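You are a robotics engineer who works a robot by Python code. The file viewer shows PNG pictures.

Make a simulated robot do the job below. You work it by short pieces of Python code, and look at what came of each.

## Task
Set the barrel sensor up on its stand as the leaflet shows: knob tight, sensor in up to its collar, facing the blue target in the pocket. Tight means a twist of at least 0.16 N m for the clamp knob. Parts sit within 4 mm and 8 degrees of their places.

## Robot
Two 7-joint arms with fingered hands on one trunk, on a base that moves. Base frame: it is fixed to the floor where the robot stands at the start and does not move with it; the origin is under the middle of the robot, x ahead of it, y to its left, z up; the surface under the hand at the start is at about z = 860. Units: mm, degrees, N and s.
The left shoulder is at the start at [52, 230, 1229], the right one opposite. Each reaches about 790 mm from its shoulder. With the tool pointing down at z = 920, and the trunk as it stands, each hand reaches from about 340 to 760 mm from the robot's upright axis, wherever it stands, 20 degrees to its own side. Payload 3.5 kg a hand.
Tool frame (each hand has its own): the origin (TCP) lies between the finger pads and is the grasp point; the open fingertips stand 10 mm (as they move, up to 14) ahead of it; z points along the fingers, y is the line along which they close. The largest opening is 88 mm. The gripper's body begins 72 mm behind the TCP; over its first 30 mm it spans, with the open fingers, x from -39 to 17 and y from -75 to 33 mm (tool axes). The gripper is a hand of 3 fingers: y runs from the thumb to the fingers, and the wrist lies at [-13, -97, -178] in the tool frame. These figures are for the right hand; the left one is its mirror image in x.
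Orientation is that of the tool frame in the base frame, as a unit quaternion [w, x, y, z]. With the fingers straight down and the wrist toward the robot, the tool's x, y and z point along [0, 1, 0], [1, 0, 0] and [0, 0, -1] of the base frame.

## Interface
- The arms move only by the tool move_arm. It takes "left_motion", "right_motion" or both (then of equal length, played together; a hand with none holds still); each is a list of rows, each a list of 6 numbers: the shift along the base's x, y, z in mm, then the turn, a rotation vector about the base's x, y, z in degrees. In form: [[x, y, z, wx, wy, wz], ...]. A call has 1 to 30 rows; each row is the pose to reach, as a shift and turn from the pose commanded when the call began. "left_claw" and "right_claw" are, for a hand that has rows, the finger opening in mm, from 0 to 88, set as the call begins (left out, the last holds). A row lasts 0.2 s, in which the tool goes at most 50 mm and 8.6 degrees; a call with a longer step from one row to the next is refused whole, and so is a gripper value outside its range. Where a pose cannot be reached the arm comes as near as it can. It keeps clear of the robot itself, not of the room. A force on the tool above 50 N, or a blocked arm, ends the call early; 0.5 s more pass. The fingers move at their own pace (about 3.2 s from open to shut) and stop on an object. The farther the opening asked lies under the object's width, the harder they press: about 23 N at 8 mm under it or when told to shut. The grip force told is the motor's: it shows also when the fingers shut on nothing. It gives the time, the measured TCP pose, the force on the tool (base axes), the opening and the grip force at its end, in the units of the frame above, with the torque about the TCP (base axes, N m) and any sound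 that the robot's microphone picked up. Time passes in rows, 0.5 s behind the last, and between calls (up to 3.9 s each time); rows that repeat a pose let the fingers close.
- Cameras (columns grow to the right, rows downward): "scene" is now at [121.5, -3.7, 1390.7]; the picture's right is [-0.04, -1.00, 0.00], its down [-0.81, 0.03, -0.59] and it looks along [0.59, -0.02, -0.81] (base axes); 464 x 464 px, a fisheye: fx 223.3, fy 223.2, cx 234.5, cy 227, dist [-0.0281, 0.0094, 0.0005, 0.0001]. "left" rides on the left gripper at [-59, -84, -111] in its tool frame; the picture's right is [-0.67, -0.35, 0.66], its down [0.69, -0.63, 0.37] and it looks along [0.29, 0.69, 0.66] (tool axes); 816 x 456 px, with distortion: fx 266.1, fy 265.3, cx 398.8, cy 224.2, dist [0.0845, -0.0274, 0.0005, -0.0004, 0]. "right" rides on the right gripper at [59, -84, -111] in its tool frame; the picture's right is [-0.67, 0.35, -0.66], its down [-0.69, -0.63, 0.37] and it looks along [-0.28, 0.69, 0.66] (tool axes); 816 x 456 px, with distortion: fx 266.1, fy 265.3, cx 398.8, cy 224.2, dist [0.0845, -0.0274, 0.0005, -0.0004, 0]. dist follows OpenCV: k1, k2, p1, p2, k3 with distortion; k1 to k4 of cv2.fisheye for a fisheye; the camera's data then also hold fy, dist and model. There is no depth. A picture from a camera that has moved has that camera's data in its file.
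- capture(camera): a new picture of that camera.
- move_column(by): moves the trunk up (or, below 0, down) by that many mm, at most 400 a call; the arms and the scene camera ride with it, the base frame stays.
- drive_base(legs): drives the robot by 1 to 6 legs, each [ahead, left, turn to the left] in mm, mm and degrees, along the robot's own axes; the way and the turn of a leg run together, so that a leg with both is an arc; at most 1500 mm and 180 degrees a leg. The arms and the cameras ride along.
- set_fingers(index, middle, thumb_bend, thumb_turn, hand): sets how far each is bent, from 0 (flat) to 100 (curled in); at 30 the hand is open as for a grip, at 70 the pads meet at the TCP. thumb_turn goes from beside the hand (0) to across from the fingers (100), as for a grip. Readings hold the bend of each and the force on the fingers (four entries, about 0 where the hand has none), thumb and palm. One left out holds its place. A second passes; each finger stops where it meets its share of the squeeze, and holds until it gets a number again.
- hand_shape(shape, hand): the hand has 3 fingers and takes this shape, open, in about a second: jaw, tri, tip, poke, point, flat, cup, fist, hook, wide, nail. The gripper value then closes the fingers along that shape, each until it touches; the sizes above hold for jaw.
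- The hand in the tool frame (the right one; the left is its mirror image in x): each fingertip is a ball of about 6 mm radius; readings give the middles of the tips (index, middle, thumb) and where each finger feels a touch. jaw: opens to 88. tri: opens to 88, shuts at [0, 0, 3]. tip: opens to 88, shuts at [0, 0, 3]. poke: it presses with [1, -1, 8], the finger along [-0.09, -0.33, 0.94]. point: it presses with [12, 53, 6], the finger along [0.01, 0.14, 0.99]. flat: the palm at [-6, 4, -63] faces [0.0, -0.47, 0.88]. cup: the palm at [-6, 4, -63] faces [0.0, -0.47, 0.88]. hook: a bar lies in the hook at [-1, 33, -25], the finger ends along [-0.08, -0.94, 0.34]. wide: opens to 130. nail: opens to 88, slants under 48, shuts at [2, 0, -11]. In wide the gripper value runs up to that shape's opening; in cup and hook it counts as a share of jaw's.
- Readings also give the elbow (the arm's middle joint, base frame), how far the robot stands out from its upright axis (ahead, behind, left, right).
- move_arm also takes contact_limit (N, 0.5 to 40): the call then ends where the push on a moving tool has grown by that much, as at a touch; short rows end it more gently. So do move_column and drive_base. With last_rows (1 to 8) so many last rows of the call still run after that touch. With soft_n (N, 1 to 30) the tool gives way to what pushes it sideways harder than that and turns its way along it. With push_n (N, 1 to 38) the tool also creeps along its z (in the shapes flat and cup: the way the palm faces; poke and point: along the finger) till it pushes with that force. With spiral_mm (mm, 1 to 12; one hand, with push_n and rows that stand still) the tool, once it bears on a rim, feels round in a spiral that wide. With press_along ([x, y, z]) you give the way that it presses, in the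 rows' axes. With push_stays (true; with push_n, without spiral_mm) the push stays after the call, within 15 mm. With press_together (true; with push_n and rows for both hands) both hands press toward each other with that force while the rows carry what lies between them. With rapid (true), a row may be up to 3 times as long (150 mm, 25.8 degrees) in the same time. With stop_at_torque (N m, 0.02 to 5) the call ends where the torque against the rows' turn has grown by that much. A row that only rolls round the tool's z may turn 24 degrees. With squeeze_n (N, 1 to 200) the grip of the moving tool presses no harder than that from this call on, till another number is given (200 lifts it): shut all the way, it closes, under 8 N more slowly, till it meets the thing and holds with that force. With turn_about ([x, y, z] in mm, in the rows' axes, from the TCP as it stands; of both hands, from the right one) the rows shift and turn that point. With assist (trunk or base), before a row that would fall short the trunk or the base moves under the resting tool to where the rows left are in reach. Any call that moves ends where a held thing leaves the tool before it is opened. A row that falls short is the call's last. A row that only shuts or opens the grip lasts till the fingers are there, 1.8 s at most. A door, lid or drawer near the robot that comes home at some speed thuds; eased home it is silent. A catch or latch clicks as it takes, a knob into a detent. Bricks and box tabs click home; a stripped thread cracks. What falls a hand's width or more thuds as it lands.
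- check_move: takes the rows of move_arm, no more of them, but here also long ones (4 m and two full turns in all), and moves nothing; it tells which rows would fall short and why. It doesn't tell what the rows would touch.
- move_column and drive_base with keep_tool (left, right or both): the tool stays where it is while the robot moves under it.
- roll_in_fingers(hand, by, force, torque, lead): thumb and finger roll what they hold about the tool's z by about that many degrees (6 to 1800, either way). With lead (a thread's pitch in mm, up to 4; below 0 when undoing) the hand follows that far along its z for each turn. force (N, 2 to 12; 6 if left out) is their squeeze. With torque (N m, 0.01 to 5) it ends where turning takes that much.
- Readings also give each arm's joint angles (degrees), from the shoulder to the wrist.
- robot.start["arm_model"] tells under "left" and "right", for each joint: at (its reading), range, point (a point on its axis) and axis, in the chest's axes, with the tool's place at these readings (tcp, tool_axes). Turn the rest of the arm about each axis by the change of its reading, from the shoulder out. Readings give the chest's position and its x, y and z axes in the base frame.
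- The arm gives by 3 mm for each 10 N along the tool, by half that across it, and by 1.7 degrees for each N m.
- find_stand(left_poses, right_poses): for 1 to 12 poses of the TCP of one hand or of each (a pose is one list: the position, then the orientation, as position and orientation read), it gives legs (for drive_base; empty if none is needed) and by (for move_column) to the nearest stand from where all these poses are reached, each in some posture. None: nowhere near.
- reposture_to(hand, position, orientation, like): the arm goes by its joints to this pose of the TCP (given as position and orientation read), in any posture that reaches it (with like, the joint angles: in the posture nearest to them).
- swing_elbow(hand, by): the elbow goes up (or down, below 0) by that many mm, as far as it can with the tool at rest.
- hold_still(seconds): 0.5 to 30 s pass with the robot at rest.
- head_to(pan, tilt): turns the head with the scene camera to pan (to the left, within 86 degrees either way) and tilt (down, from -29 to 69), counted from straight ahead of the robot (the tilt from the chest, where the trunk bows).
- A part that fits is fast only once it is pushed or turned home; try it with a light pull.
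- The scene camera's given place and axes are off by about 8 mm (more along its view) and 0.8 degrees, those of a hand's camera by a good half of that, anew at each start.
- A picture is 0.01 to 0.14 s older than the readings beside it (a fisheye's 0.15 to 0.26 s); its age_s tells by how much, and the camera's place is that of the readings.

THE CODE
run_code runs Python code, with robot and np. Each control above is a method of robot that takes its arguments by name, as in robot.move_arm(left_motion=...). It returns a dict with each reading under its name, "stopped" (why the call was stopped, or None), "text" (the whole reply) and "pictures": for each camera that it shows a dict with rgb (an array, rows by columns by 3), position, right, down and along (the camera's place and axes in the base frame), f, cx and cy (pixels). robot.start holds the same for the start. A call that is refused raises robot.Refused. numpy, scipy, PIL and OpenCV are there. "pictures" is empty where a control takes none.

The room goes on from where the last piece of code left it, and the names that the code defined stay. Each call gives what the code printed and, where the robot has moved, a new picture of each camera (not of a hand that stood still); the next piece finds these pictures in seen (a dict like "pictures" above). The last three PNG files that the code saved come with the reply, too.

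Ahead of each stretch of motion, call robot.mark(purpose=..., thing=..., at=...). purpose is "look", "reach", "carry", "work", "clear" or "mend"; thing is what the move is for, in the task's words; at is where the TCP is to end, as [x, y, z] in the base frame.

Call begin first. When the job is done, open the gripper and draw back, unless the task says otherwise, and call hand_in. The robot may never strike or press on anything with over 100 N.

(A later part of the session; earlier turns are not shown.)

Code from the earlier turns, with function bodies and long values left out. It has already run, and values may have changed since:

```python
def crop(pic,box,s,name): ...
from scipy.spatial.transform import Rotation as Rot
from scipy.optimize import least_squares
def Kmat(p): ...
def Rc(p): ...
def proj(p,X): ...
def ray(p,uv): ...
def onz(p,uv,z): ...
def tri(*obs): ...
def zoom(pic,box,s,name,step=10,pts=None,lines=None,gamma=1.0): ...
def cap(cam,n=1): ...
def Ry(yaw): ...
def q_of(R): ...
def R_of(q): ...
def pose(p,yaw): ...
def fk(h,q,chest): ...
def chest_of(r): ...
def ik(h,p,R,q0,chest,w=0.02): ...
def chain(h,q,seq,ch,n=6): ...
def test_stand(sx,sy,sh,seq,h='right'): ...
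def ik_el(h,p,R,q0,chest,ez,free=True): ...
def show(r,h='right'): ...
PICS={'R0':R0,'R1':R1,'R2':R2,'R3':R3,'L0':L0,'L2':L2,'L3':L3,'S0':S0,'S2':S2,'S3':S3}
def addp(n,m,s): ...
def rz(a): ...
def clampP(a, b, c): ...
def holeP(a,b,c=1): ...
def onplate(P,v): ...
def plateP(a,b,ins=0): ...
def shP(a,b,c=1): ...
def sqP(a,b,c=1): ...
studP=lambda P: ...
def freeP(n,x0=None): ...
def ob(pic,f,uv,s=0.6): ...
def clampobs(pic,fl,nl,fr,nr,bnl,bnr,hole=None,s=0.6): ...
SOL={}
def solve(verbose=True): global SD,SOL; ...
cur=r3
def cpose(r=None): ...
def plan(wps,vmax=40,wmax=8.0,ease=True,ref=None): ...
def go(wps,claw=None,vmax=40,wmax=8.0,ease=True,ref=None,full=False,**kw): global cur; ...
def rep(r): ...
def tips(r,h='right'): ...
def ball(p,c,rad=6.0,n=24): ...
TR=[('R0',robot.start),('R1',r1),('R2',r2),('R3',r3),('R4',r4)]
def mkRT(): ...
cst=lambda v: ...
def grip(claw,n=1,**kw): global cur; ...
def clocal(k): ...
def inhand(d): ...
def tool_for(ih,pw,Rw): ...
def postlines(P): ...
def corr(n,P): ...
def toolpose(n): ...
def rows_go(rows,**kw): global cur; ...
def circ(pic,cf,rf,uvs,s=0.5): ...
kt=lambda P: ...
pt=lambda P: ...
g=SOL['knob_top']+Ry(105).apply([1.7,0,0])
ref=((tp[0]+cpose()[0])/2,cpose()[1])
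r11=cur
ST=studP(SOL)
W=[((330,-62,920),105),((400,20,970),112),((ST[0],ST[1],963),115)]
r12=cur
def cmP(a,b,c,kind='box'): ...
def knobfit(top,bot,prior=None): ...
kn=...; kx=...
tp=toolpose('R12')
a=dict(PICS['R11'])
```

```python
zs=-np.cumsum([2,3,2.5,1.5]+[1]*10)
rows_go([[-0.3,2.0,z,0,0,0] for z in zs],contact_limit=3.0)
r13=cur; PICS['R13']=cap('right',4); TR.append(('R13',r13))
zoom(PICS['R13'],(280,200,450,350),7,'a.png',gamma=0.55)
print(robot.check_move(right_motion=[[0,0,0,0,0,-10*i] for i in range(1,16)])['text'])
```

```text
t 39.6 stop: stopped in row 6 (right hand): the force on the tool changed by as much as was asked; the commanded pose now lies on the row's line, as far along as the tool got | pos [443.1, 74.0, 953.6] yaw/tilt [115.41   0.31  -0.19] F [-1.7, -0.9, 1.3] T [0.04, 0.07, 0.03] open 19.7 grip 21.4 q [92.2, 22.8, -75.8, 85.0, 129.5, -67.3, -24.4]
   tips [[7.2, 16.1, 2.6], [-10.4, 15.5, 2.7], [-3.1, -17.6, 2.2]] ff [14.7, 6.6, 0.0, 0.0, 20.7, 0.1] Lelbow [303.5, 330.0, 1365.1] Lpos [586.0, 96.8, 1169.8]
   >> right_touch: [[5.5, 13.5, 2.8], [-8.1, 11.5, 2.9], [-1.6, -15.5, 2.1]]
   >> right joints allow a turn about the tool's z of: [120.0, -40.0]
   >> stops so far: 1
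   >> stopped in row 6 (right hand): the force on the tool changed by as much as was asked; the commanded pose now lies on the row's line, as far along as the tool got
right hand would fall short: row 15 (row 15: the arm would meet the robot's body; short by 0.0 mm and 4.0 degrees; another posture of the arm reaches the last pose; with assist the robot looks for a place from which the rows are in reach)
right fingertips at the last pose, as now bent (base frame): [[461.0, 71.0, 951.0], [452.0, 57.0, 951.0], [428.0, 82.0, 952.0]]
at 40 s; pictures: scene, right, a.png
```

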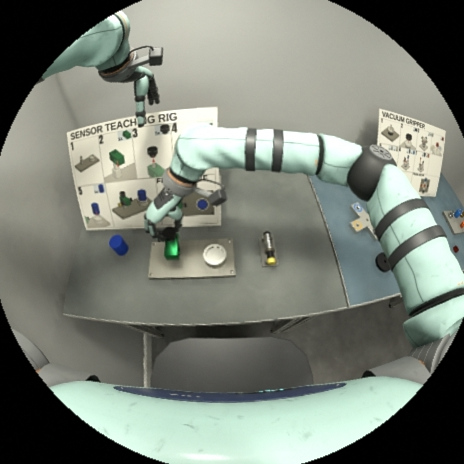

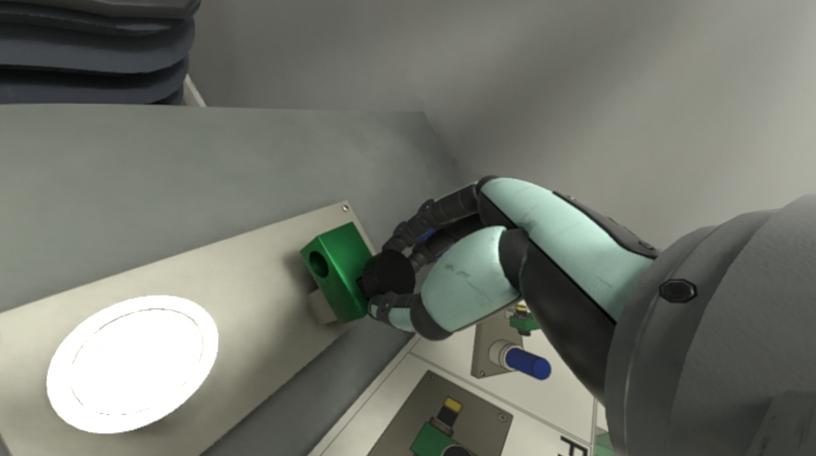

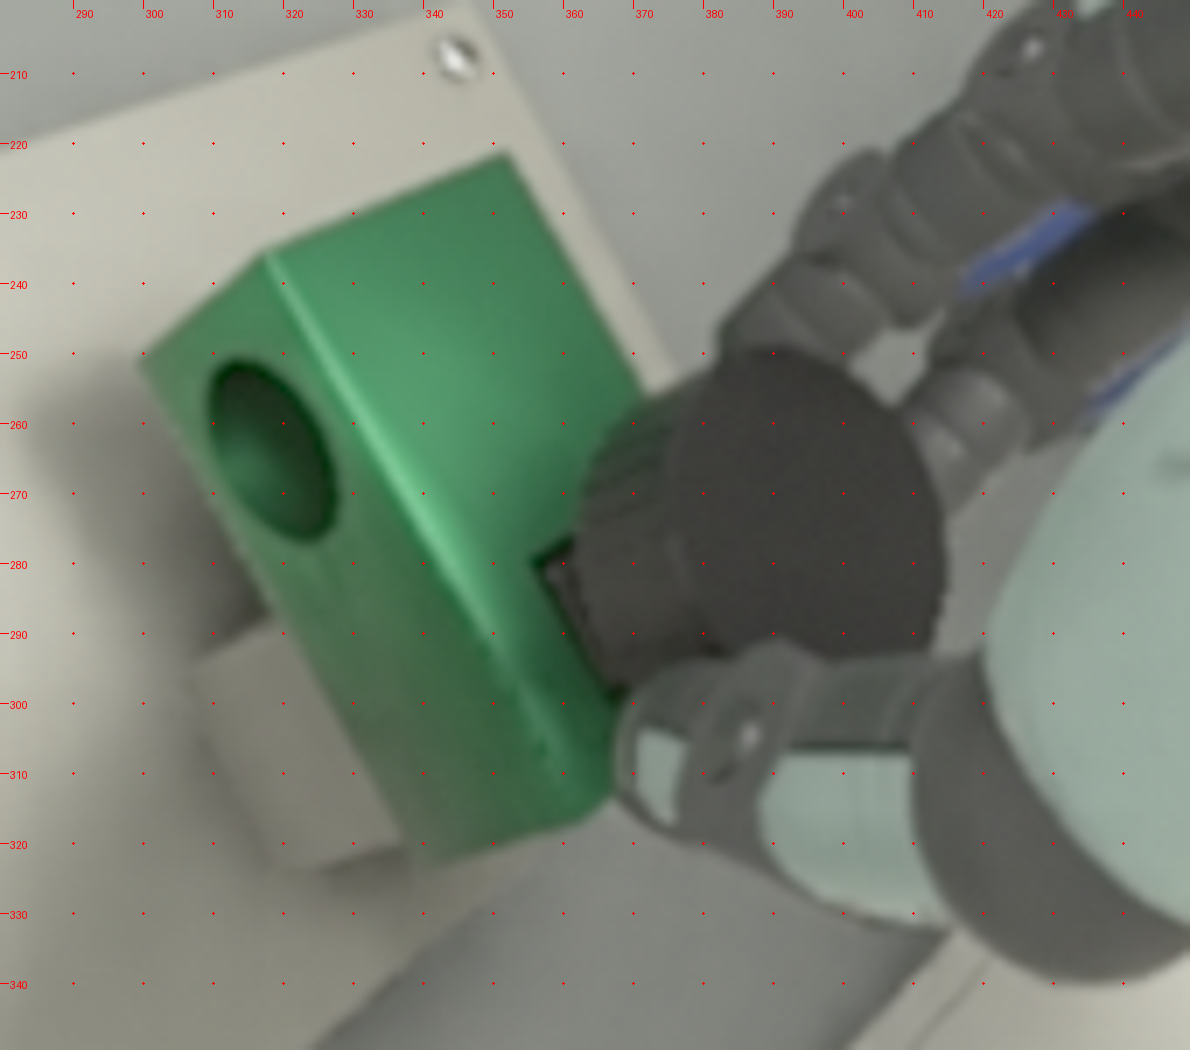

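```python
robot.mark(purpose='work',thing='clamp knob',at=[445,73.5,952])
def turn_rows(a,step,dz=0,dxy=(0,0)):
    n=int(np.ceil(abs(a)/step)); return [[dxy[0]*i/n,dxy[1]*i/n,dz*i/n,0,0,a*i/n] for i in range(1,n+1)]
rows_go(turn_rows(-130,8.2),push_n=3,stop_at_torque=0.2)
r14=cur; PICS['R14']=cap('right',4); TR.append(('R14',r14))
zoom(PICS['R14'],(300,200,470,380),6,'a.png',gamma=0.55)
```

```text
t 43.3 stop: None | pos [443.6, 74.0, 953.1] yaw/tilt [-14.86  -0.25   0.05] F [-0.6, -0.5, 1.9] T [-0.01, -0.02, 0.05] open 19.8 grip 22.2 q [123.3, 7.1, -99.9, 95.2, 107.0, -94.9, 159.5]
   tips [[7.2, 16.1, 2.6], [-9.3, 15.9, 3.1], [-0.3, -18.9, 1.6]] ff [15.6, 6.2, 0.0, 0.1, 20.4, 0.0] Lelbow [303.2, 331.3, 1363.1] Lpos [586.0, 97.2, 1169.8]
   >> right_touch: [[5.5, 12.4, 2.7], [-7.6, 13.1, 2.8], [-1.1, -15.1, 2.0]]
   >> right joints allow a turn about the tool's z of: [0.0, -170.0]
   >> stops so far: 1
at 43 s; pictures: scene, right, a.png
```

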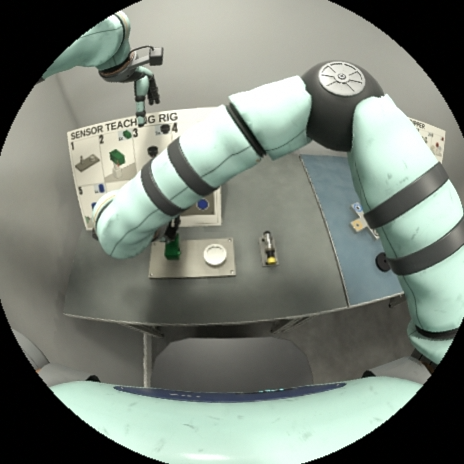

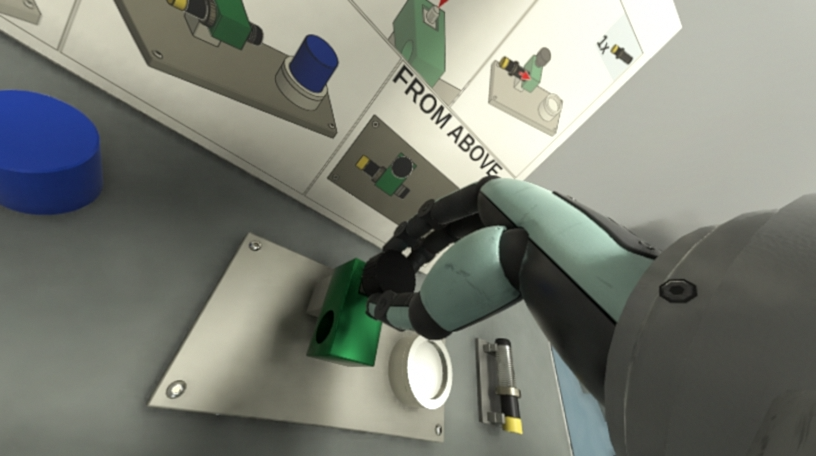

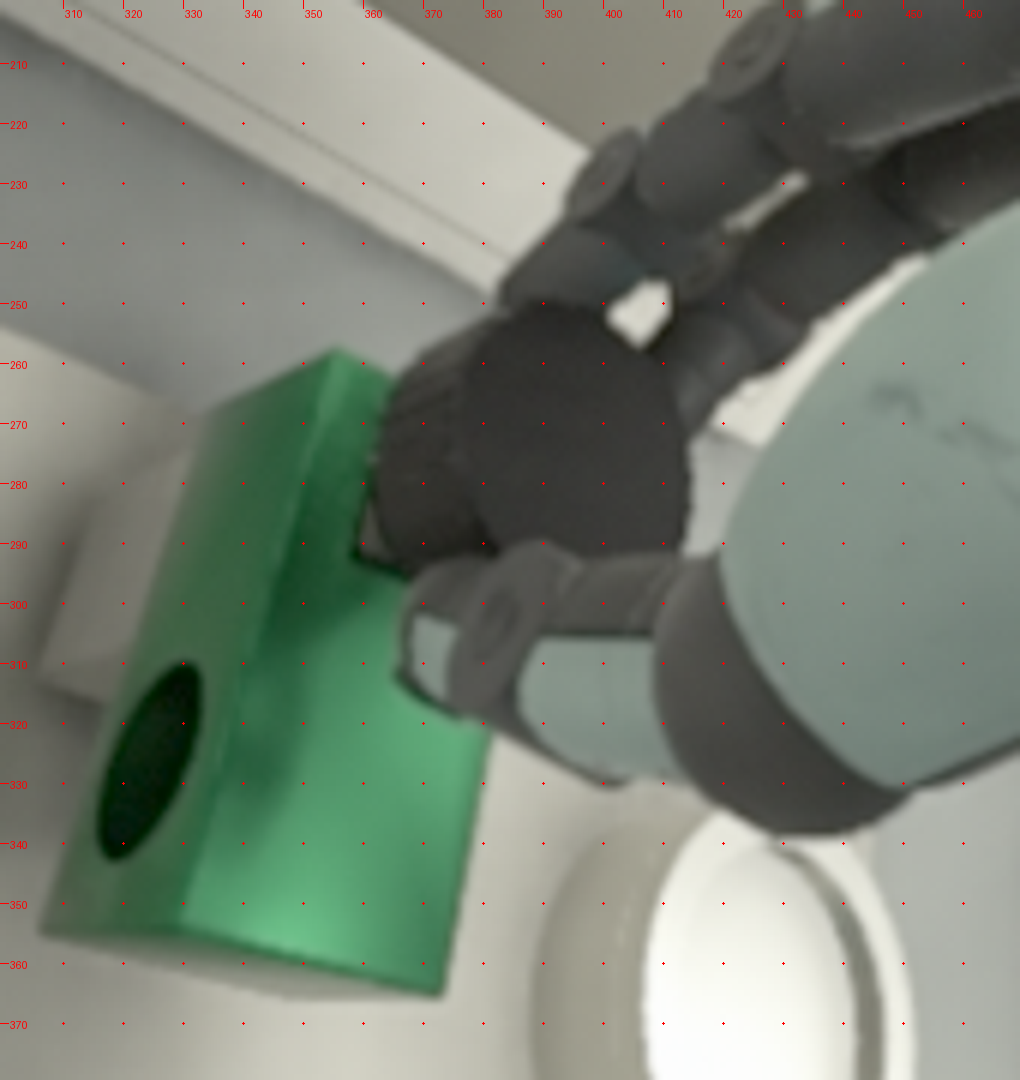

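```python
rows_go([[0,0,z,0,0,0] for z in (0.7,1.4,2.1,2.8)],contact_limit=5.0)
r15=cur
zoom(PICS['R14'],(135,220,465,450),4,'a.png',gamma=0.7,step=20)
zoom(PICS['R14'],(460,325,545,445),9,'b.png',gamma=0.7)
zoom(PICS['R14'],(0,75,130,225),7,'c.png',gamma=0.7)
```

```text
t 44.2 stop: None | pos [444.9, 73.3, 953.2] yaw/tilt [-14.79  -0.16  -0.02] F [-0.3, -4.5, -2.3] T [-0.05, 0.0, 0.01] open 19.8 grip 21.8 q [123.5, 7.0, -99.8, 95.1, 107.3, -95.0, 159.2]
   tips [[7.2, 16.1, 2.6], [-9.3, 15.9, 3.1], [-0.3, -18.9, 1.6]] ff [15.4, 6.9, 0.1, 0.0, 19.5, 0.0] Lelbow [303.4, 330.0, 1363.0] Lpos [586.4, 96.8, 1169.7]
   >> right_touch: [[6.0, 12.6, 3.2], [-8.5, 12.9, 3.4], [-1.3, -14.7, 2.3]]
   >> right joints allow a turn about the tool's z of: [0.0, -170.0]
   >> stops so far: 1
at 44 s; pictures: scene, a.png, b.png, c.png
```

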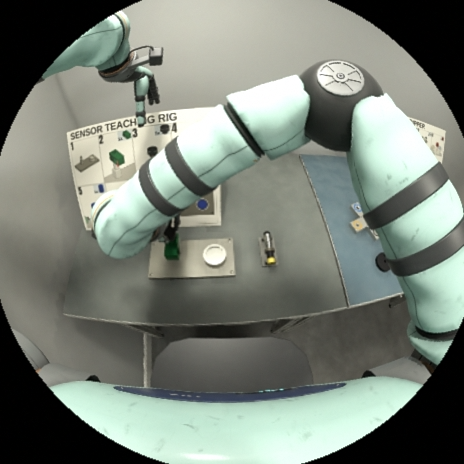

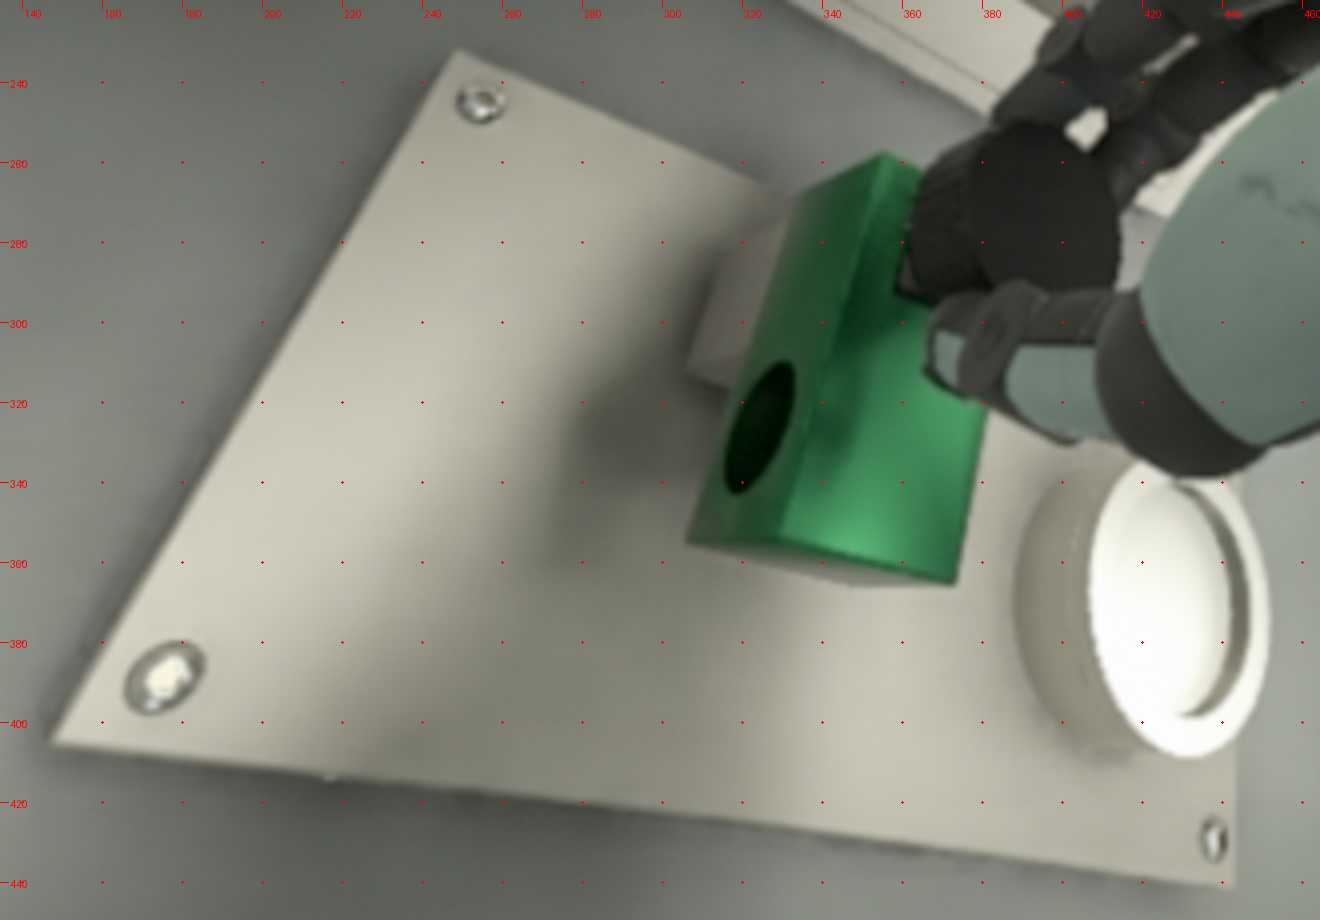

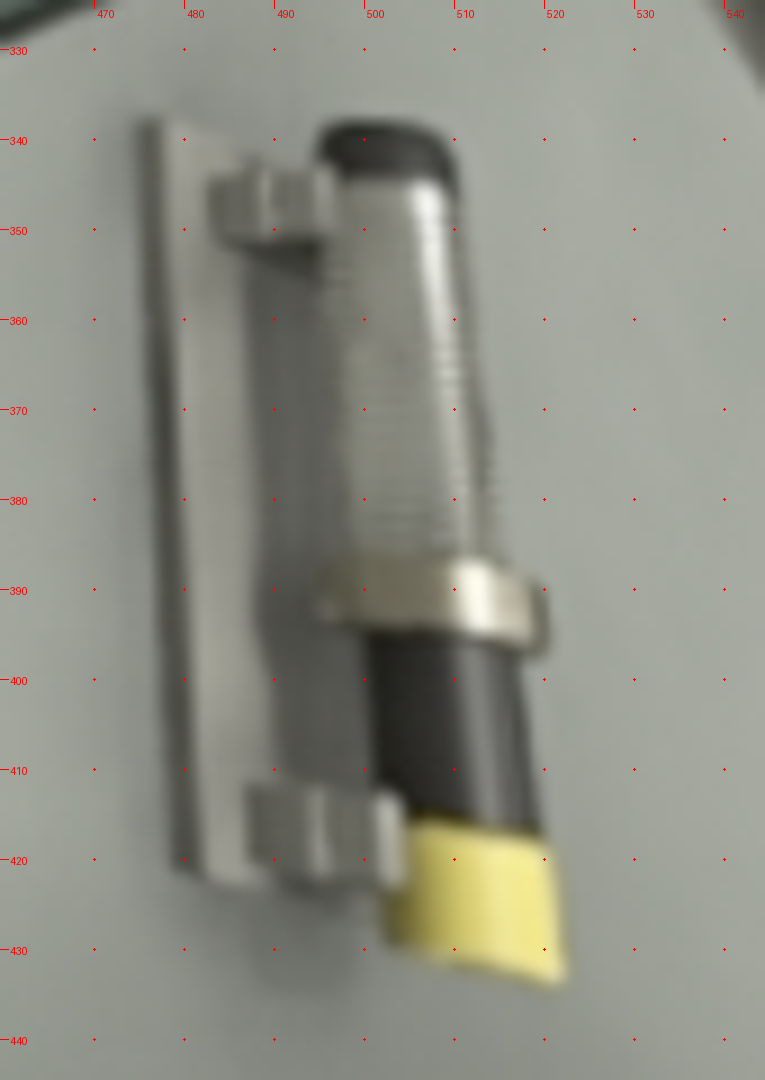

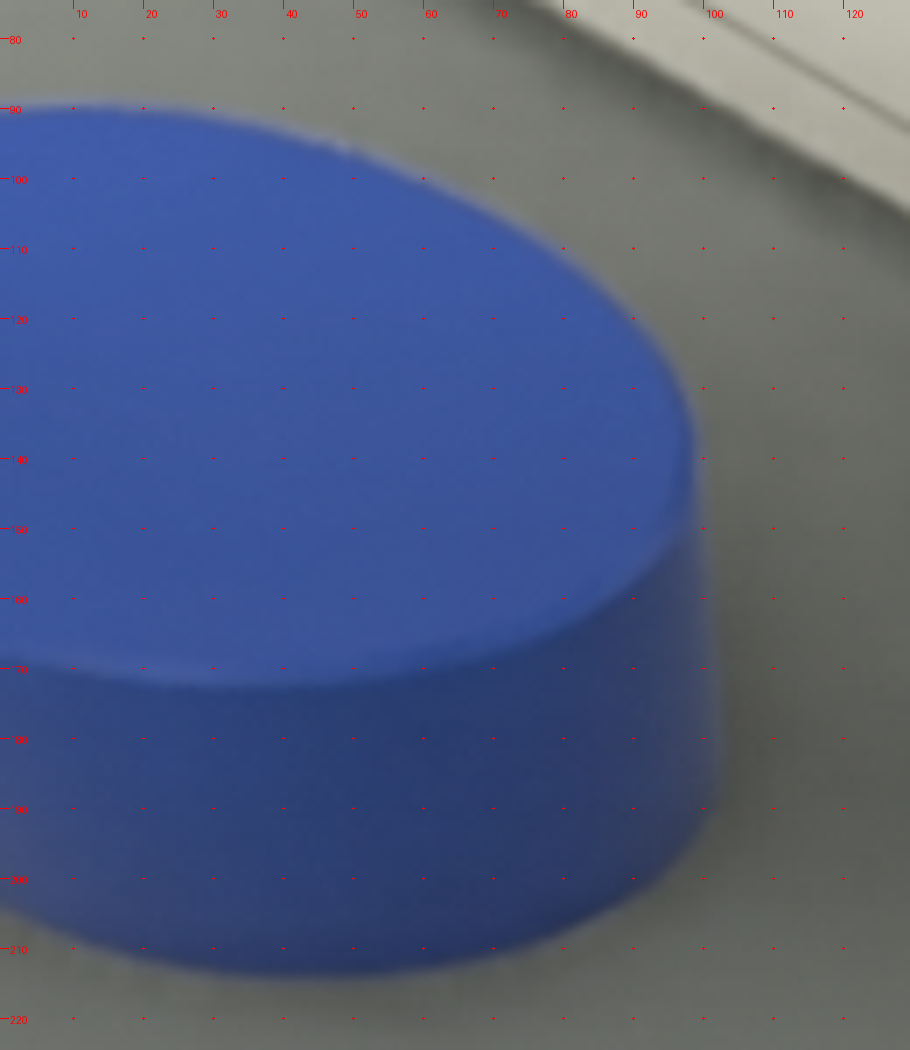

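```python
robot.mark(purpose='work',thing='clamp knob',at=[445,73.5,952])
cur=robot.hand_shape(shape='tip',hand='right'); rep(cur)
go([((444.6,73.5,952.5),65)],claw=42,wmax=8.5,ease=False)
r16=cur; PICS['R16']=cap('right',4); TR.append(('R16',r16))
zoom(PICS['R16'],(290,200,460,370),7,'a.png',gamma=0.55)
```

```text
t 45.1 stop: None | pos [443.3, 76.2, 955.5] yaw/tilt [-14.79  -0.11   0.23] F [0.4, 1.1, 0.2] T [0.01, -0.01, 0.0] open 76.3 grip 0.2 q [123.7, 7.0, -99.6, 95.2, 107.5, -95.0, 159.4]
   tips [[1.0, 46.3, 2.6], [-8.7, -1.8, -36.7], [-0.2, -47.8, 2.3]] ff [0.0, 0.1, 0.0, 0.0, 0.0, 0.1] Lelbow [303.8, 331.9, 1364.0] Lpos [584.6, 97.6, 1172.2]
   >> stops so far: 1
t 47.8 stop: None | pos [445.4, 71.1, 952.4] yaw/tilt [65.18 -0.15 -0.38] F [0.6, 0.0, 0.5] T [-0.03, 0.0, 0.02] open 42.7 grip 0.0 q [103.7, 28.5, -90.2, 105.8, 80.3, -50.7, 60.3]
   tips [[-0.1, 26.8, 2.7], [-7.2, -2.5, -39.0], [-0.7, -28.3, 2.3]] ff [0.0, 0.0, 0.1, 0.0, 0.1, 0.0] Lelbow [303.5, 329.5, 1364.9] Lpos [585.4, 97.3, 1170.5]
   >> right joints allow a turn about the tool's z of: [80.0, -90.0]
   >> stops so far: 1
at 48 s; pictures: scene, right, a.png
```

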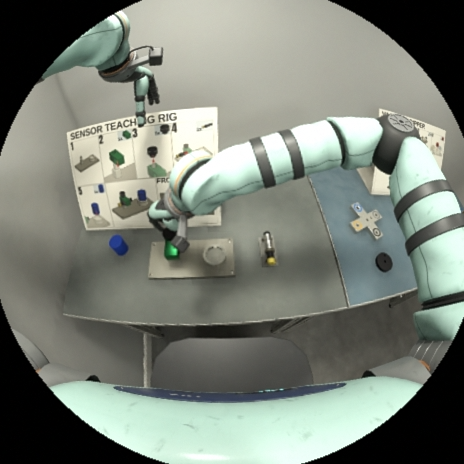

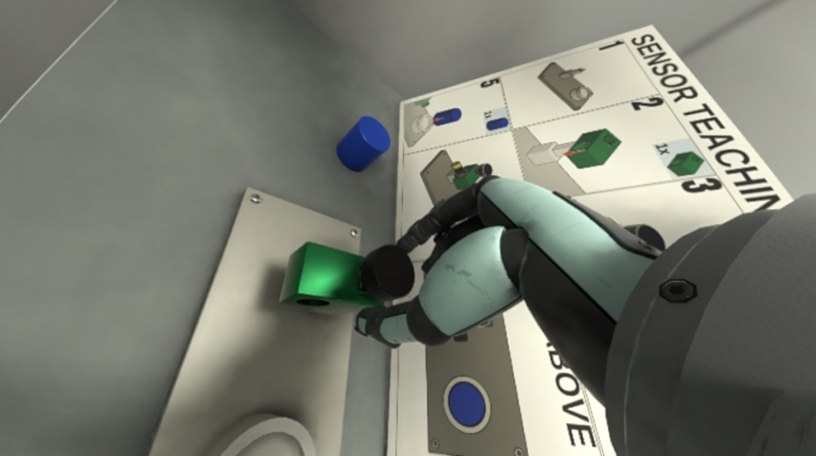

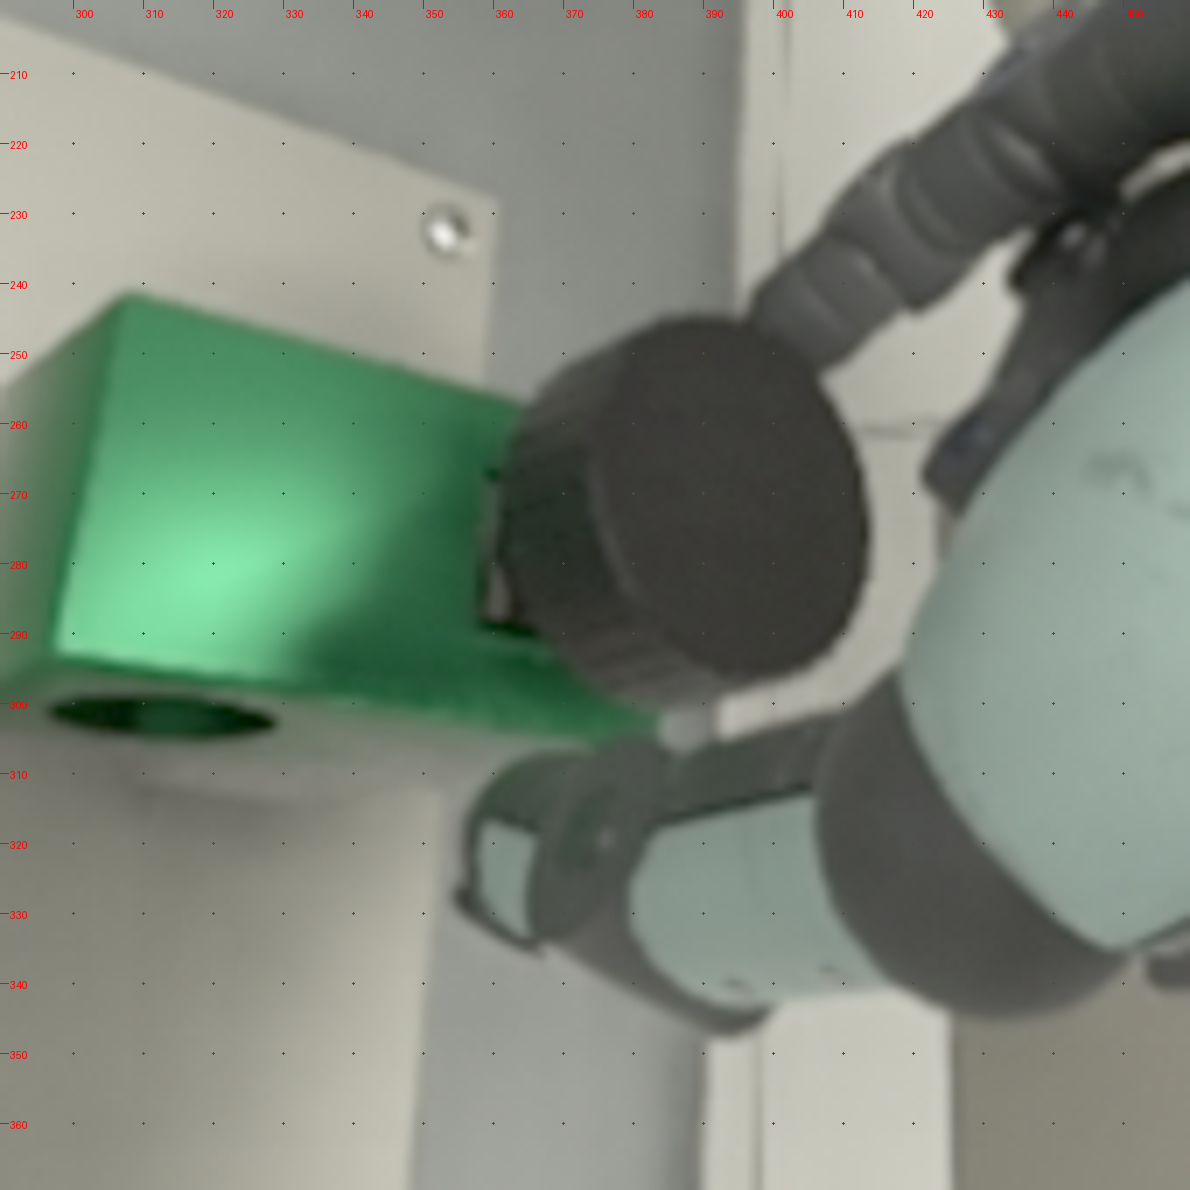

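```python
mkRT()
for f,uv in [(cmP(-1,1,1),(352,220.6)),(cmP(-1,-1,1),(317.3,235.4)),(cmP(-1,-1,0),(298.6,251.3)),(cmP(1,-1,0),(340.5,324)),(cmP(-1,-1,1,'hole'),(355.2,279.4)),(cmP(0,-1,0,'bore'),(318.5,263.7)),(plateP(-1,1,1),(344.7,207.8))]: ob('R13',f,uv,.7)
for f,uv in [(cmP(1,1,1),(355.4,257)),(cmP(-1,1,1),(329,354)),(cmP(-1,1,0),(305.5,355.2)),(cmP(-1,-1,1),(373.5,365.8)),(cmP(-1,1,1,'hole'),(357.7,292.5)),(cmP(0,1,0,'bore'),(324.5,325.3)),(plateP(-1,1,1),(175.8,388.7)),(plateP(1,1,1),(254.7,245)),(plateP(-1,-1,1),(438,429.2)),(plateP(-1,1),(146.5,405.5)),(plateP(1,1),(248.7,231.3)),(plateP(-1,-1),(443.5,441.8))]: ob('R14',f,uv,.7)
for f,uv in [(cmP(-1,1,1),(307.7,240.8)),(cmP(-1,-1,1),(296.8,293.5)),(cmP(-1,-1,1,'hole'),(357.6,290)),(cmP(-1,1,1,'hole'),(359,266.2)),(cmP(0,-1,0,'bore'),(313,302)),(plateP(1,1,1),(353.3,232.3)),(plateP(1,1),(361,227.7))]: ob('R16',f,uv,.7)
addp('kz16',955,5)
circ('R16',lambda P:np.r_[studP(P)[:2],P['kz16'][0]],lambda P:P['kdim'][0],[(390,244.3),(397,246),(406.5,254),(411.5,263),(414,275),(413,285),(409,292.5),(402,297.3),(390,296),(382,289.5),(375.7,279),(373.4,266),(375,256)])
circ('R16',lambda P:np.r_[studP(P)[:2],P['kz16'][0]-P['kdim'][1]],lambda P:P['kdim'][0],[(370,252.6),(364,258),(361.3,267),(360.6,277),(363.5,287),(370,295),(378,300)])
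solve(False); print(SOL['cm'],studP(SOL),SOL['kz16'],SD['kz16'],SOL['camR'])
for n in ('R13','R14','R16'): print(n,toolpose(n)[0])
```

```text
[ 0.26 -0.13  0.15  0.23 -1.45  0.24] [444.5   73.88 936.58] [954.85] [0.76] [-0.72 -1.69 -5.25 -0.08  0.3  -0.01]
R13 [443.98  73.16 954.3 ]
R14 [444.37  74.17 953.28]
R16 [445.97  72.07 951.61]
at 48 s; pictures: none, as the robot has not moved
```

```python
rows_go([[-1.2,2.1,-0.5,0.3,0,0]],right_claw=36)
cur=robot.roll_in_fingers(hand='right',by=720,force=7,torque=0.12,lead=1.5); rep(cur)
r17=cur; PICS['R17']=cap('right',4); TR.append(('R17',r17))
zoom(PICS['R17'],(290,200,460,370),7,'a.png',gamma=0.55)
```

```text
t 48.5 stop: None | pos [443.7, 72.9, 951.7] yaw/tilt [65.18 -0.14  0.09] F [-0.3, 0.1, 0.1] T [0.03, -0.01, 0.0] open 31.8 grip 0.1 q [103.5, 28.4, -90.0, 105.8, 79.8, -50.5, 60.7]
   tips [[0.5, 20.3, 2.9], [-6.7, -2.8, -40.5], [1.4, -21.2, 2.5]] ff [0.6, 0.0, 0.1, 0.0, 1.1, 0.1] Lelbow [303.5, 329.5, 1364.9] Lpos [585.3, 97.5, 1170.5]
   >> right_touch: [[1.5, 15.0, 3.0], -, [1.2, -15.4, 2.0]]
   >> right joints allow a turn about the tool's z of: [80.0, -90.0]
   >> stops so far: 1
t 90.3 stop: None | pos [444.7, 73.3, 949.0] yaw/tilt [65.18 -0.14  0.09] F [0.3, 0.6, -0.4] T [0.02, 0.01, -0.01] open 26.9 grip 0.0 q [103.1, 28.3, -90.1, 105.7, 79.2, -50.4, 60.9]
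   tips [[8.5, 20.8, 4.3], [-7.8, -3.5, -42.2], [-7.8, -21.2, 2.5]] ff [0.0, 0.1, 0.1, 0.1, 0.1, 0.0] Lelbow [303.5, 329.5, 1364.9] Lpos [585.3, 97.5, 1170.5]
   >> left_mean force: [0.03, -0.06, -0.15]
   >> right_mean force: [0.04, -0.46, 0.48]
   >> stops so far: 1
   >> fingers rolled: 723.0
   >> strokes: 20
at 90 s; pictures: scene, right, a.png
```

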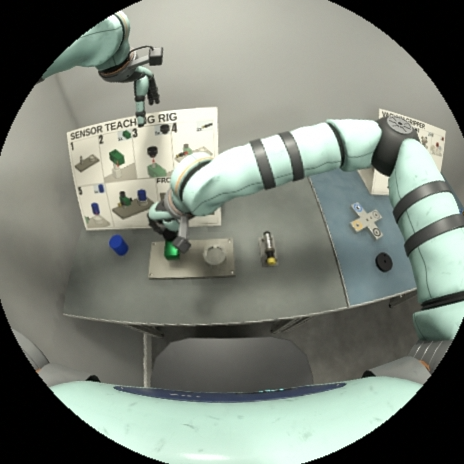

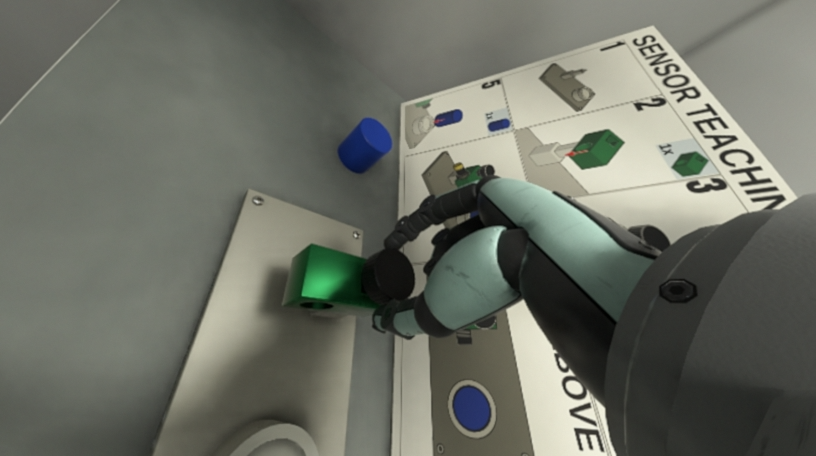

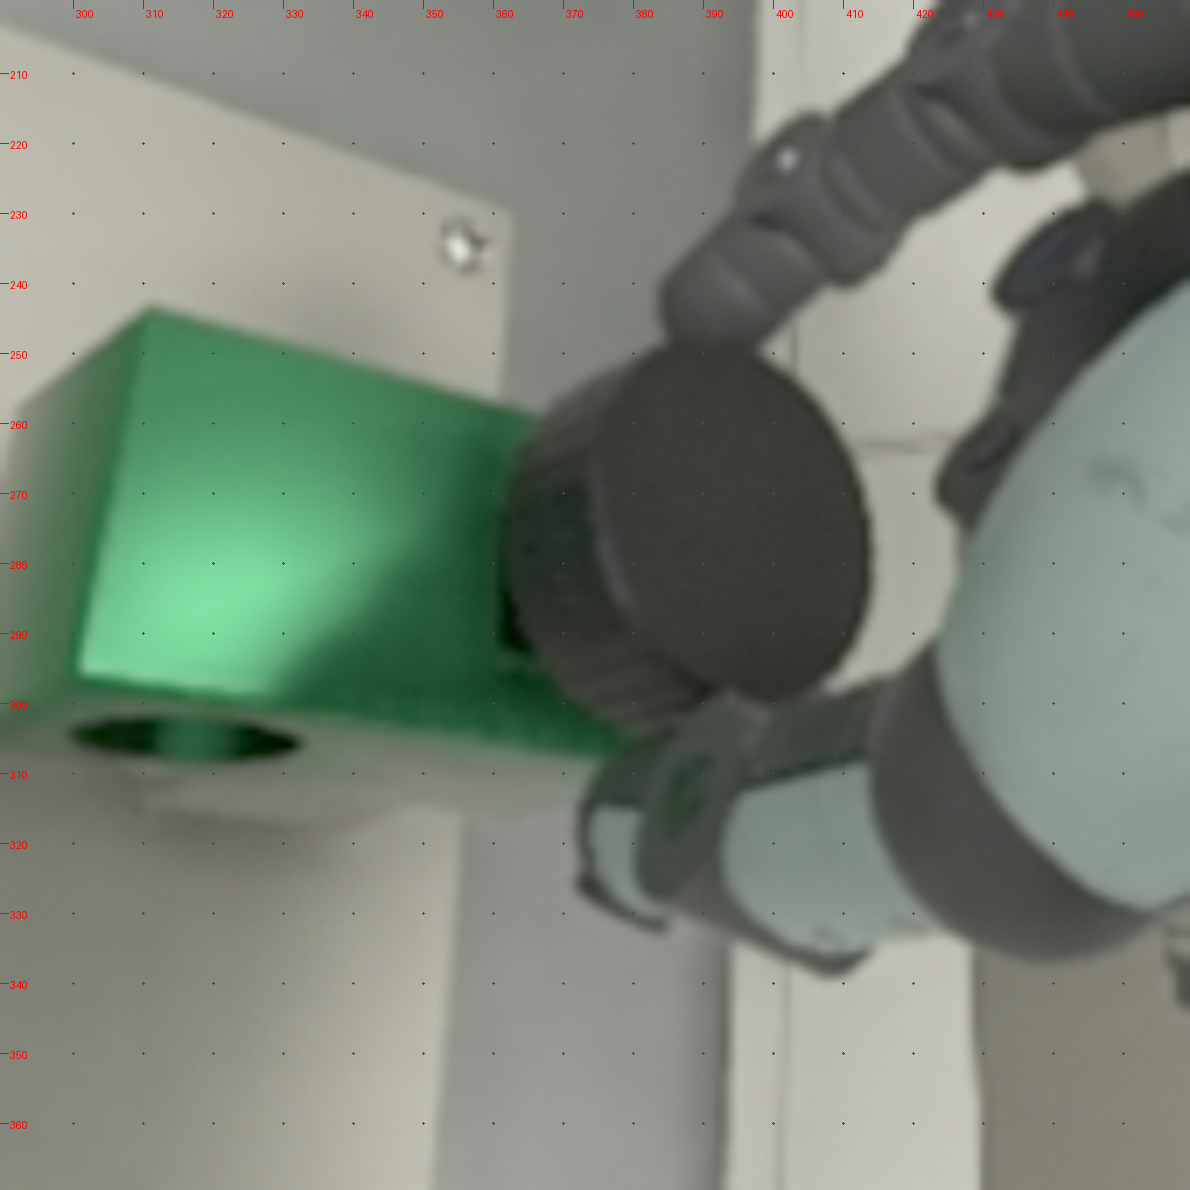

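```python
mkRT()
for f,uv in [(cmP(-1,1,1),(311,242.5)),(cmP(-1,-1,1),(300,296.5)),(cmP(-1,-1,1,'hole'),(361,292.8)),(cmP(0,-1,0,'bore'),(316.2,305)),(plateP(1,1,1),(355.7,234.4)),(plateP(1,1),(363.2,229.7))]: ob('R17',f,uv,.7)
addp('kz17',952,5)
circ('R17',lambda P:np.r_[studP(P)[:2],P['kz17'][0]],lambda P:P['kdim'][0],[(390,247.5),(398,249.8),(406.5,257),(411.5,266),(414.3,278),(413.3,288),(409,296),(402,300),(390,298.5),(382,292),(376,282),(373.6,269),(375.3,259)])
circ('R17',lambda P:np.r_[studP(P)[:2],P['kz17'][0]-P['kdim'][1]],lambda P:P['kdim'][0],[(370,256.3),(364.5,262),(361.8,271),(361.2,280),(364,290),(370,298),(378,303)])
solve(False); print(SOL['kz16'],SOL['kz17'],toolpose('R17')[0],cmP(0,0,1,'hole')(SOL),sqP(0,0)(SOL),SOL['knob_top'][2]-SOL['tz'])
```

```text
[954.77] [951.36] [444.93  73.67 948.87] [444.1   73.61 929.3 ] [444.49  73.97 929.45] [20.37]
at 90 s; pictures: none, as the robot has not moved
```

```python
robot.mark(purpose='work',thing='clamp knob',at=[444.7,73.7,947])
cur=robot.roll_in_fingers(hand='right',by=720,force=7,torque=0.12,lead=1.6); rep(cur)
r18=cur; PICS['R18']=cap('right',4); TR.append(('R18',r18))
zoom(PICS['R18'],(290,200,460,370),7,'a.png',gamma=0.55)
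```

```text
t 121.1 stop: the twist at the wrist rose to the torque asked for | pos [445.1, 72.6, 947.6] yaw/tilt [28.15  0.31  0.59] F [0.2, -0.4, -0.1] T [0.0, -0.02, 0.0] open 35.3 grip 0.1 q [108.2, 21.0, -92.4, 107.9, 76.8, -77.6, 117.0]
   tips [[0.4, 23.2, 2.7], [-6.0, -3.0, -40.7], [0.1, -25.0, 2.2]] ff [0.0, 0.1, 0.1, 0.0, 0.1, 0.1] Lelbow [303.5, 329.5, 1364.9] Lpos [585.3, 97.6, 1170.5]
   >> left_mean force: [-0.22, 0.07, 0.16]
   >> right_mean force: [0.2, -0.6, 0.47]
   >> stops so far: 1
   >> fingers rolled: 284.0
   >> strokes: 9
at 121 s; pictures: scene, right, a.png
```

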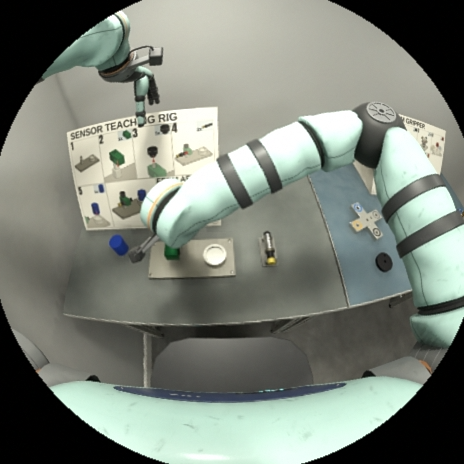

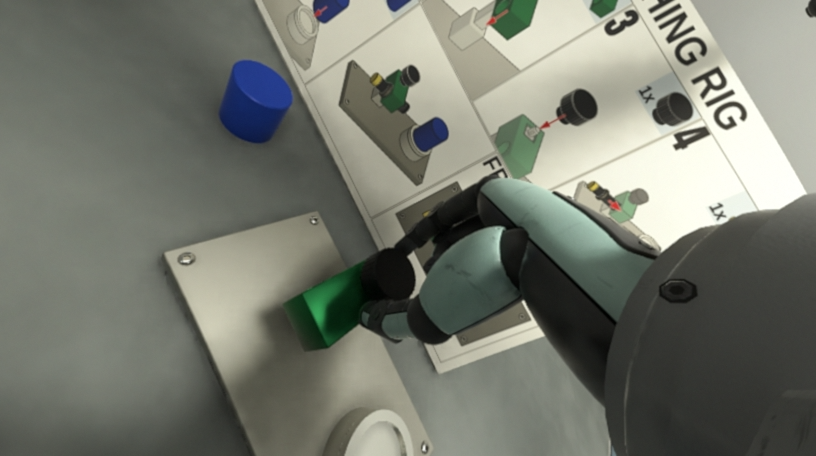

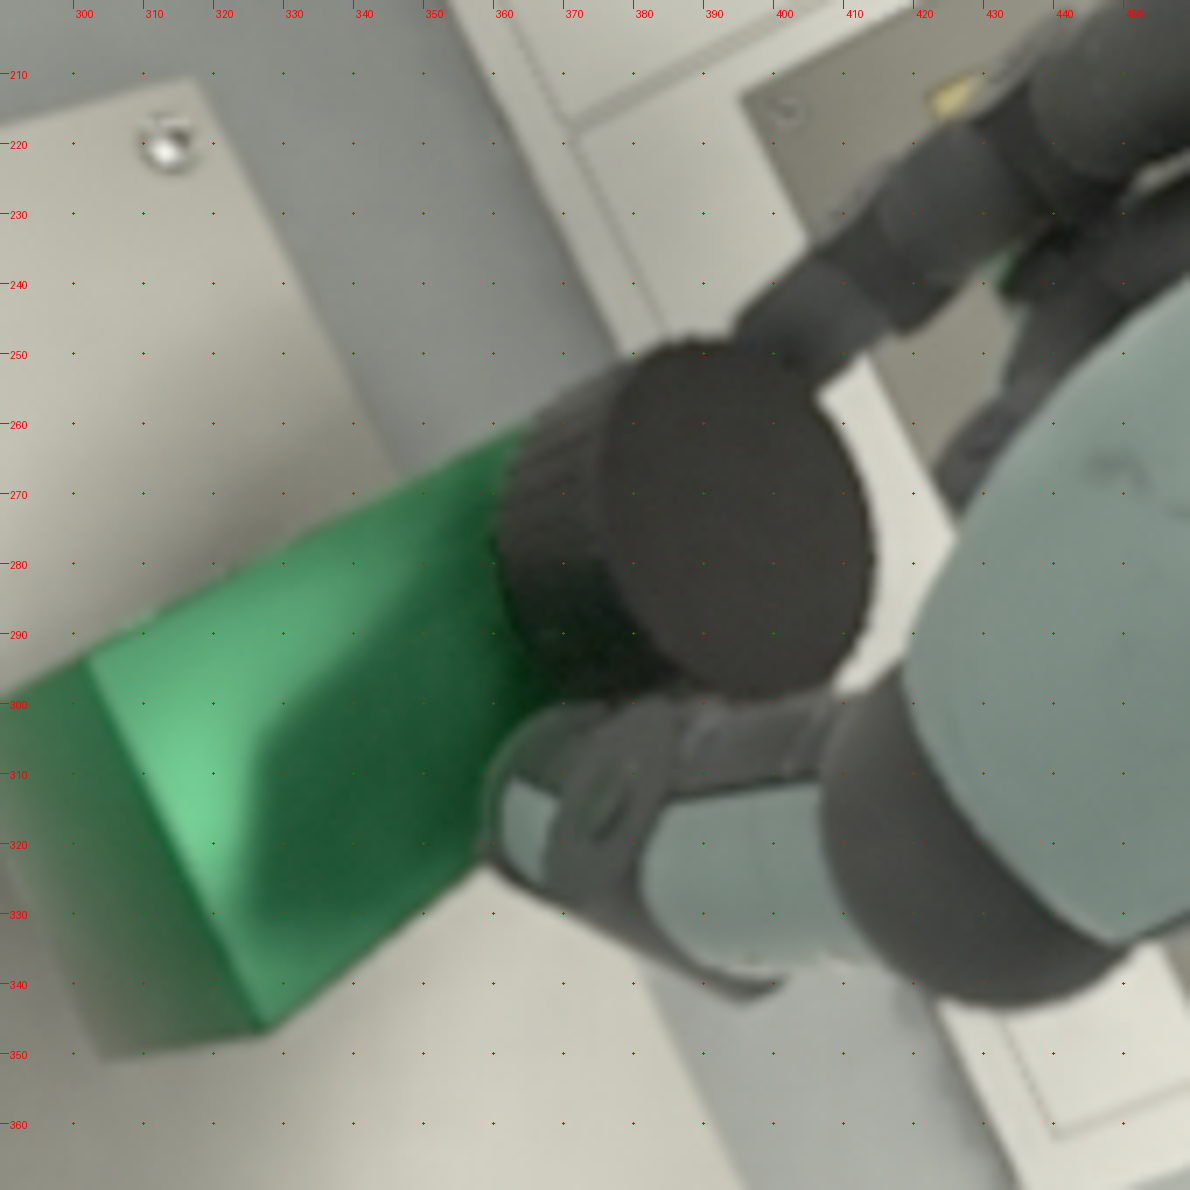

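```python
robot.mark(purpose='work',thing='clamp knob',at=[444,74.5,947])
cur=robot.hand_shape(shape='jaw',hand='right'); rep(cur)
g=np.r_[444.5,73.9,946.8]+Ry(100).apply([0.8,0.3,0])
ref=((np.array(r18['right_position'])+cpose()[0]+[444.9,73.7,947.5])/3,cpose()[1])
go([(g,100)],claw=38,wmax=8.5,ease=False,ref=ref)
grip(12,2)
off=Ry(100).apply([-0.8,-0.3,0])
rows_go(turn_rows(-90,3.0,dz=-0.3),stop_at_torque=0.23,turn_about=[float(v) for v in off])
r19=cur; PICS['R19']=cap('right',4); TR.append(('R19',r19))
zoom(PICS['R19'],(290,200,460,370),7,'a.png',gamma=0.55)
```

```text
t 122.0 stop: None | pos [440.5, 71.6, 954.5] yaw/tilt [28.1  -0.43  0.94] F [-7.2, -3.9, 22.2] T [0.04, -0.31, -0.05] open 74.5 grip 0.0 q [108.8, 21.4, -92.1, 108.3, 77.2, -78.0, 117.2]
   tips [[4.3, 48.7, 3.1], [-7.2, 19.4, -2.7], [-0.1, -50.2, 0.7]] ff [0.0, 21.8, 0.0, 0.1, 0.0, 0.0] Lelbow [304.0, 331.4, 1363.7] Lpos [581.4, 94.2, 1173.8]
   >> right_touch: [-, [-5.8, 16.1, 4.0], -]
   >> stops so far: 1
t 124.5 stop: None | pos [446.8, 74.1, 945.1] yaw/tilt [100.1    0.15  -0.93] F [-0.6, -0.4, 0.4] T [-0.02, -0.05, 0.01] open 37.4 grip 0.0 q [94.7, 25.8, -81.2, 91.8, 116.3, -54.9, -6.2]
   tips [[4.6, 25.0, 3.3], [-8.7, 24.3, 2.8], [-0.6, -26.6, 2.5]] ff [0.1, 0.0, 0.0, 0.0, 0.1, 0.0] Lelbow [303.3, 331.6, 1363.8] Lpos [586.2, 96.9, 1169.7]
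   >> right joints allow a turn about the tool's z of: [110.0, -60.0]
   >> stops so far: 1
t 126.0 stop: None | pos [446.8, 73.6, 944.6] yaw/tilt [99.87  0.03 -1.04] F [2.7, -1.5, -0.1] T [0.0, 0.0, -0.02] open 22.0 grip 22.9 q [94.7, 25.9, -81.4, 92.0, 115.9, -54.7, -5.7]
   tips [[5.9, 17.7, 2.8], [-9.6, 15.4, 2.1], [-0.1, -17.8, 1.9]] ff [13.6, 5.7, 0.0, 0.1, 20.5, 0.0] Lelbow [303.3, 331.6, 1363.8] Lpos [586.3, 96.4, 1169.7]
   >> left_mean force: [-0.1, 0.08, -0.19]
   >> right_mean force: [0.48, -0.5, 0.11]
   >> right_touch: [[4.5, 14.8, 3.7], [-6.9, 12.8, 2.2], [0.1, -14.5, 1.7]]
   >> right joints allow a turn about the tool's z of: [110.0, -60.0]
   >> stops so far: 1
t 128.2 stop: stopped in row 8 (right hand): the torque grew by the amount asked; the commanded pose is now the measured one | pos [445.8, 73.3, 942.6] yaw/tilt [79.1   0.53 -0.76] F [1.5, -2.7, 0.4] T [0.0, 0.03, 0.34] open 20.7 grip 22.4 q [102.1, 28.1, -90.1, 100.5, 94.0, -44.0, 31.4]
   tips [[5.3, 17.7, 2.3], [-9.0, 14.6, 1.3], [-2.5, -18.1, 1.1]] ff [17.3, 5.6, 0.1, 0.0, 24.4, 0.0] Lelbow [307.0, 329.8, 1364.3] Lpos [585.9, 97.3, 1170.9]
   >> right_touch: [[5.8, 13.7, 3.1], [-7.8, 11.7, 2.0], [-3.1, -15.1, 2.6]]
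   >> right joints allow a turn about the tool's z of: [90.0, -80.0]
   >> stops so far: 1
   >> stopped in row 8 (right hand): the torque grew by the amount asked; the commanded pose is now the measured one
at 128 s; pictures: scene, right, a.png
```

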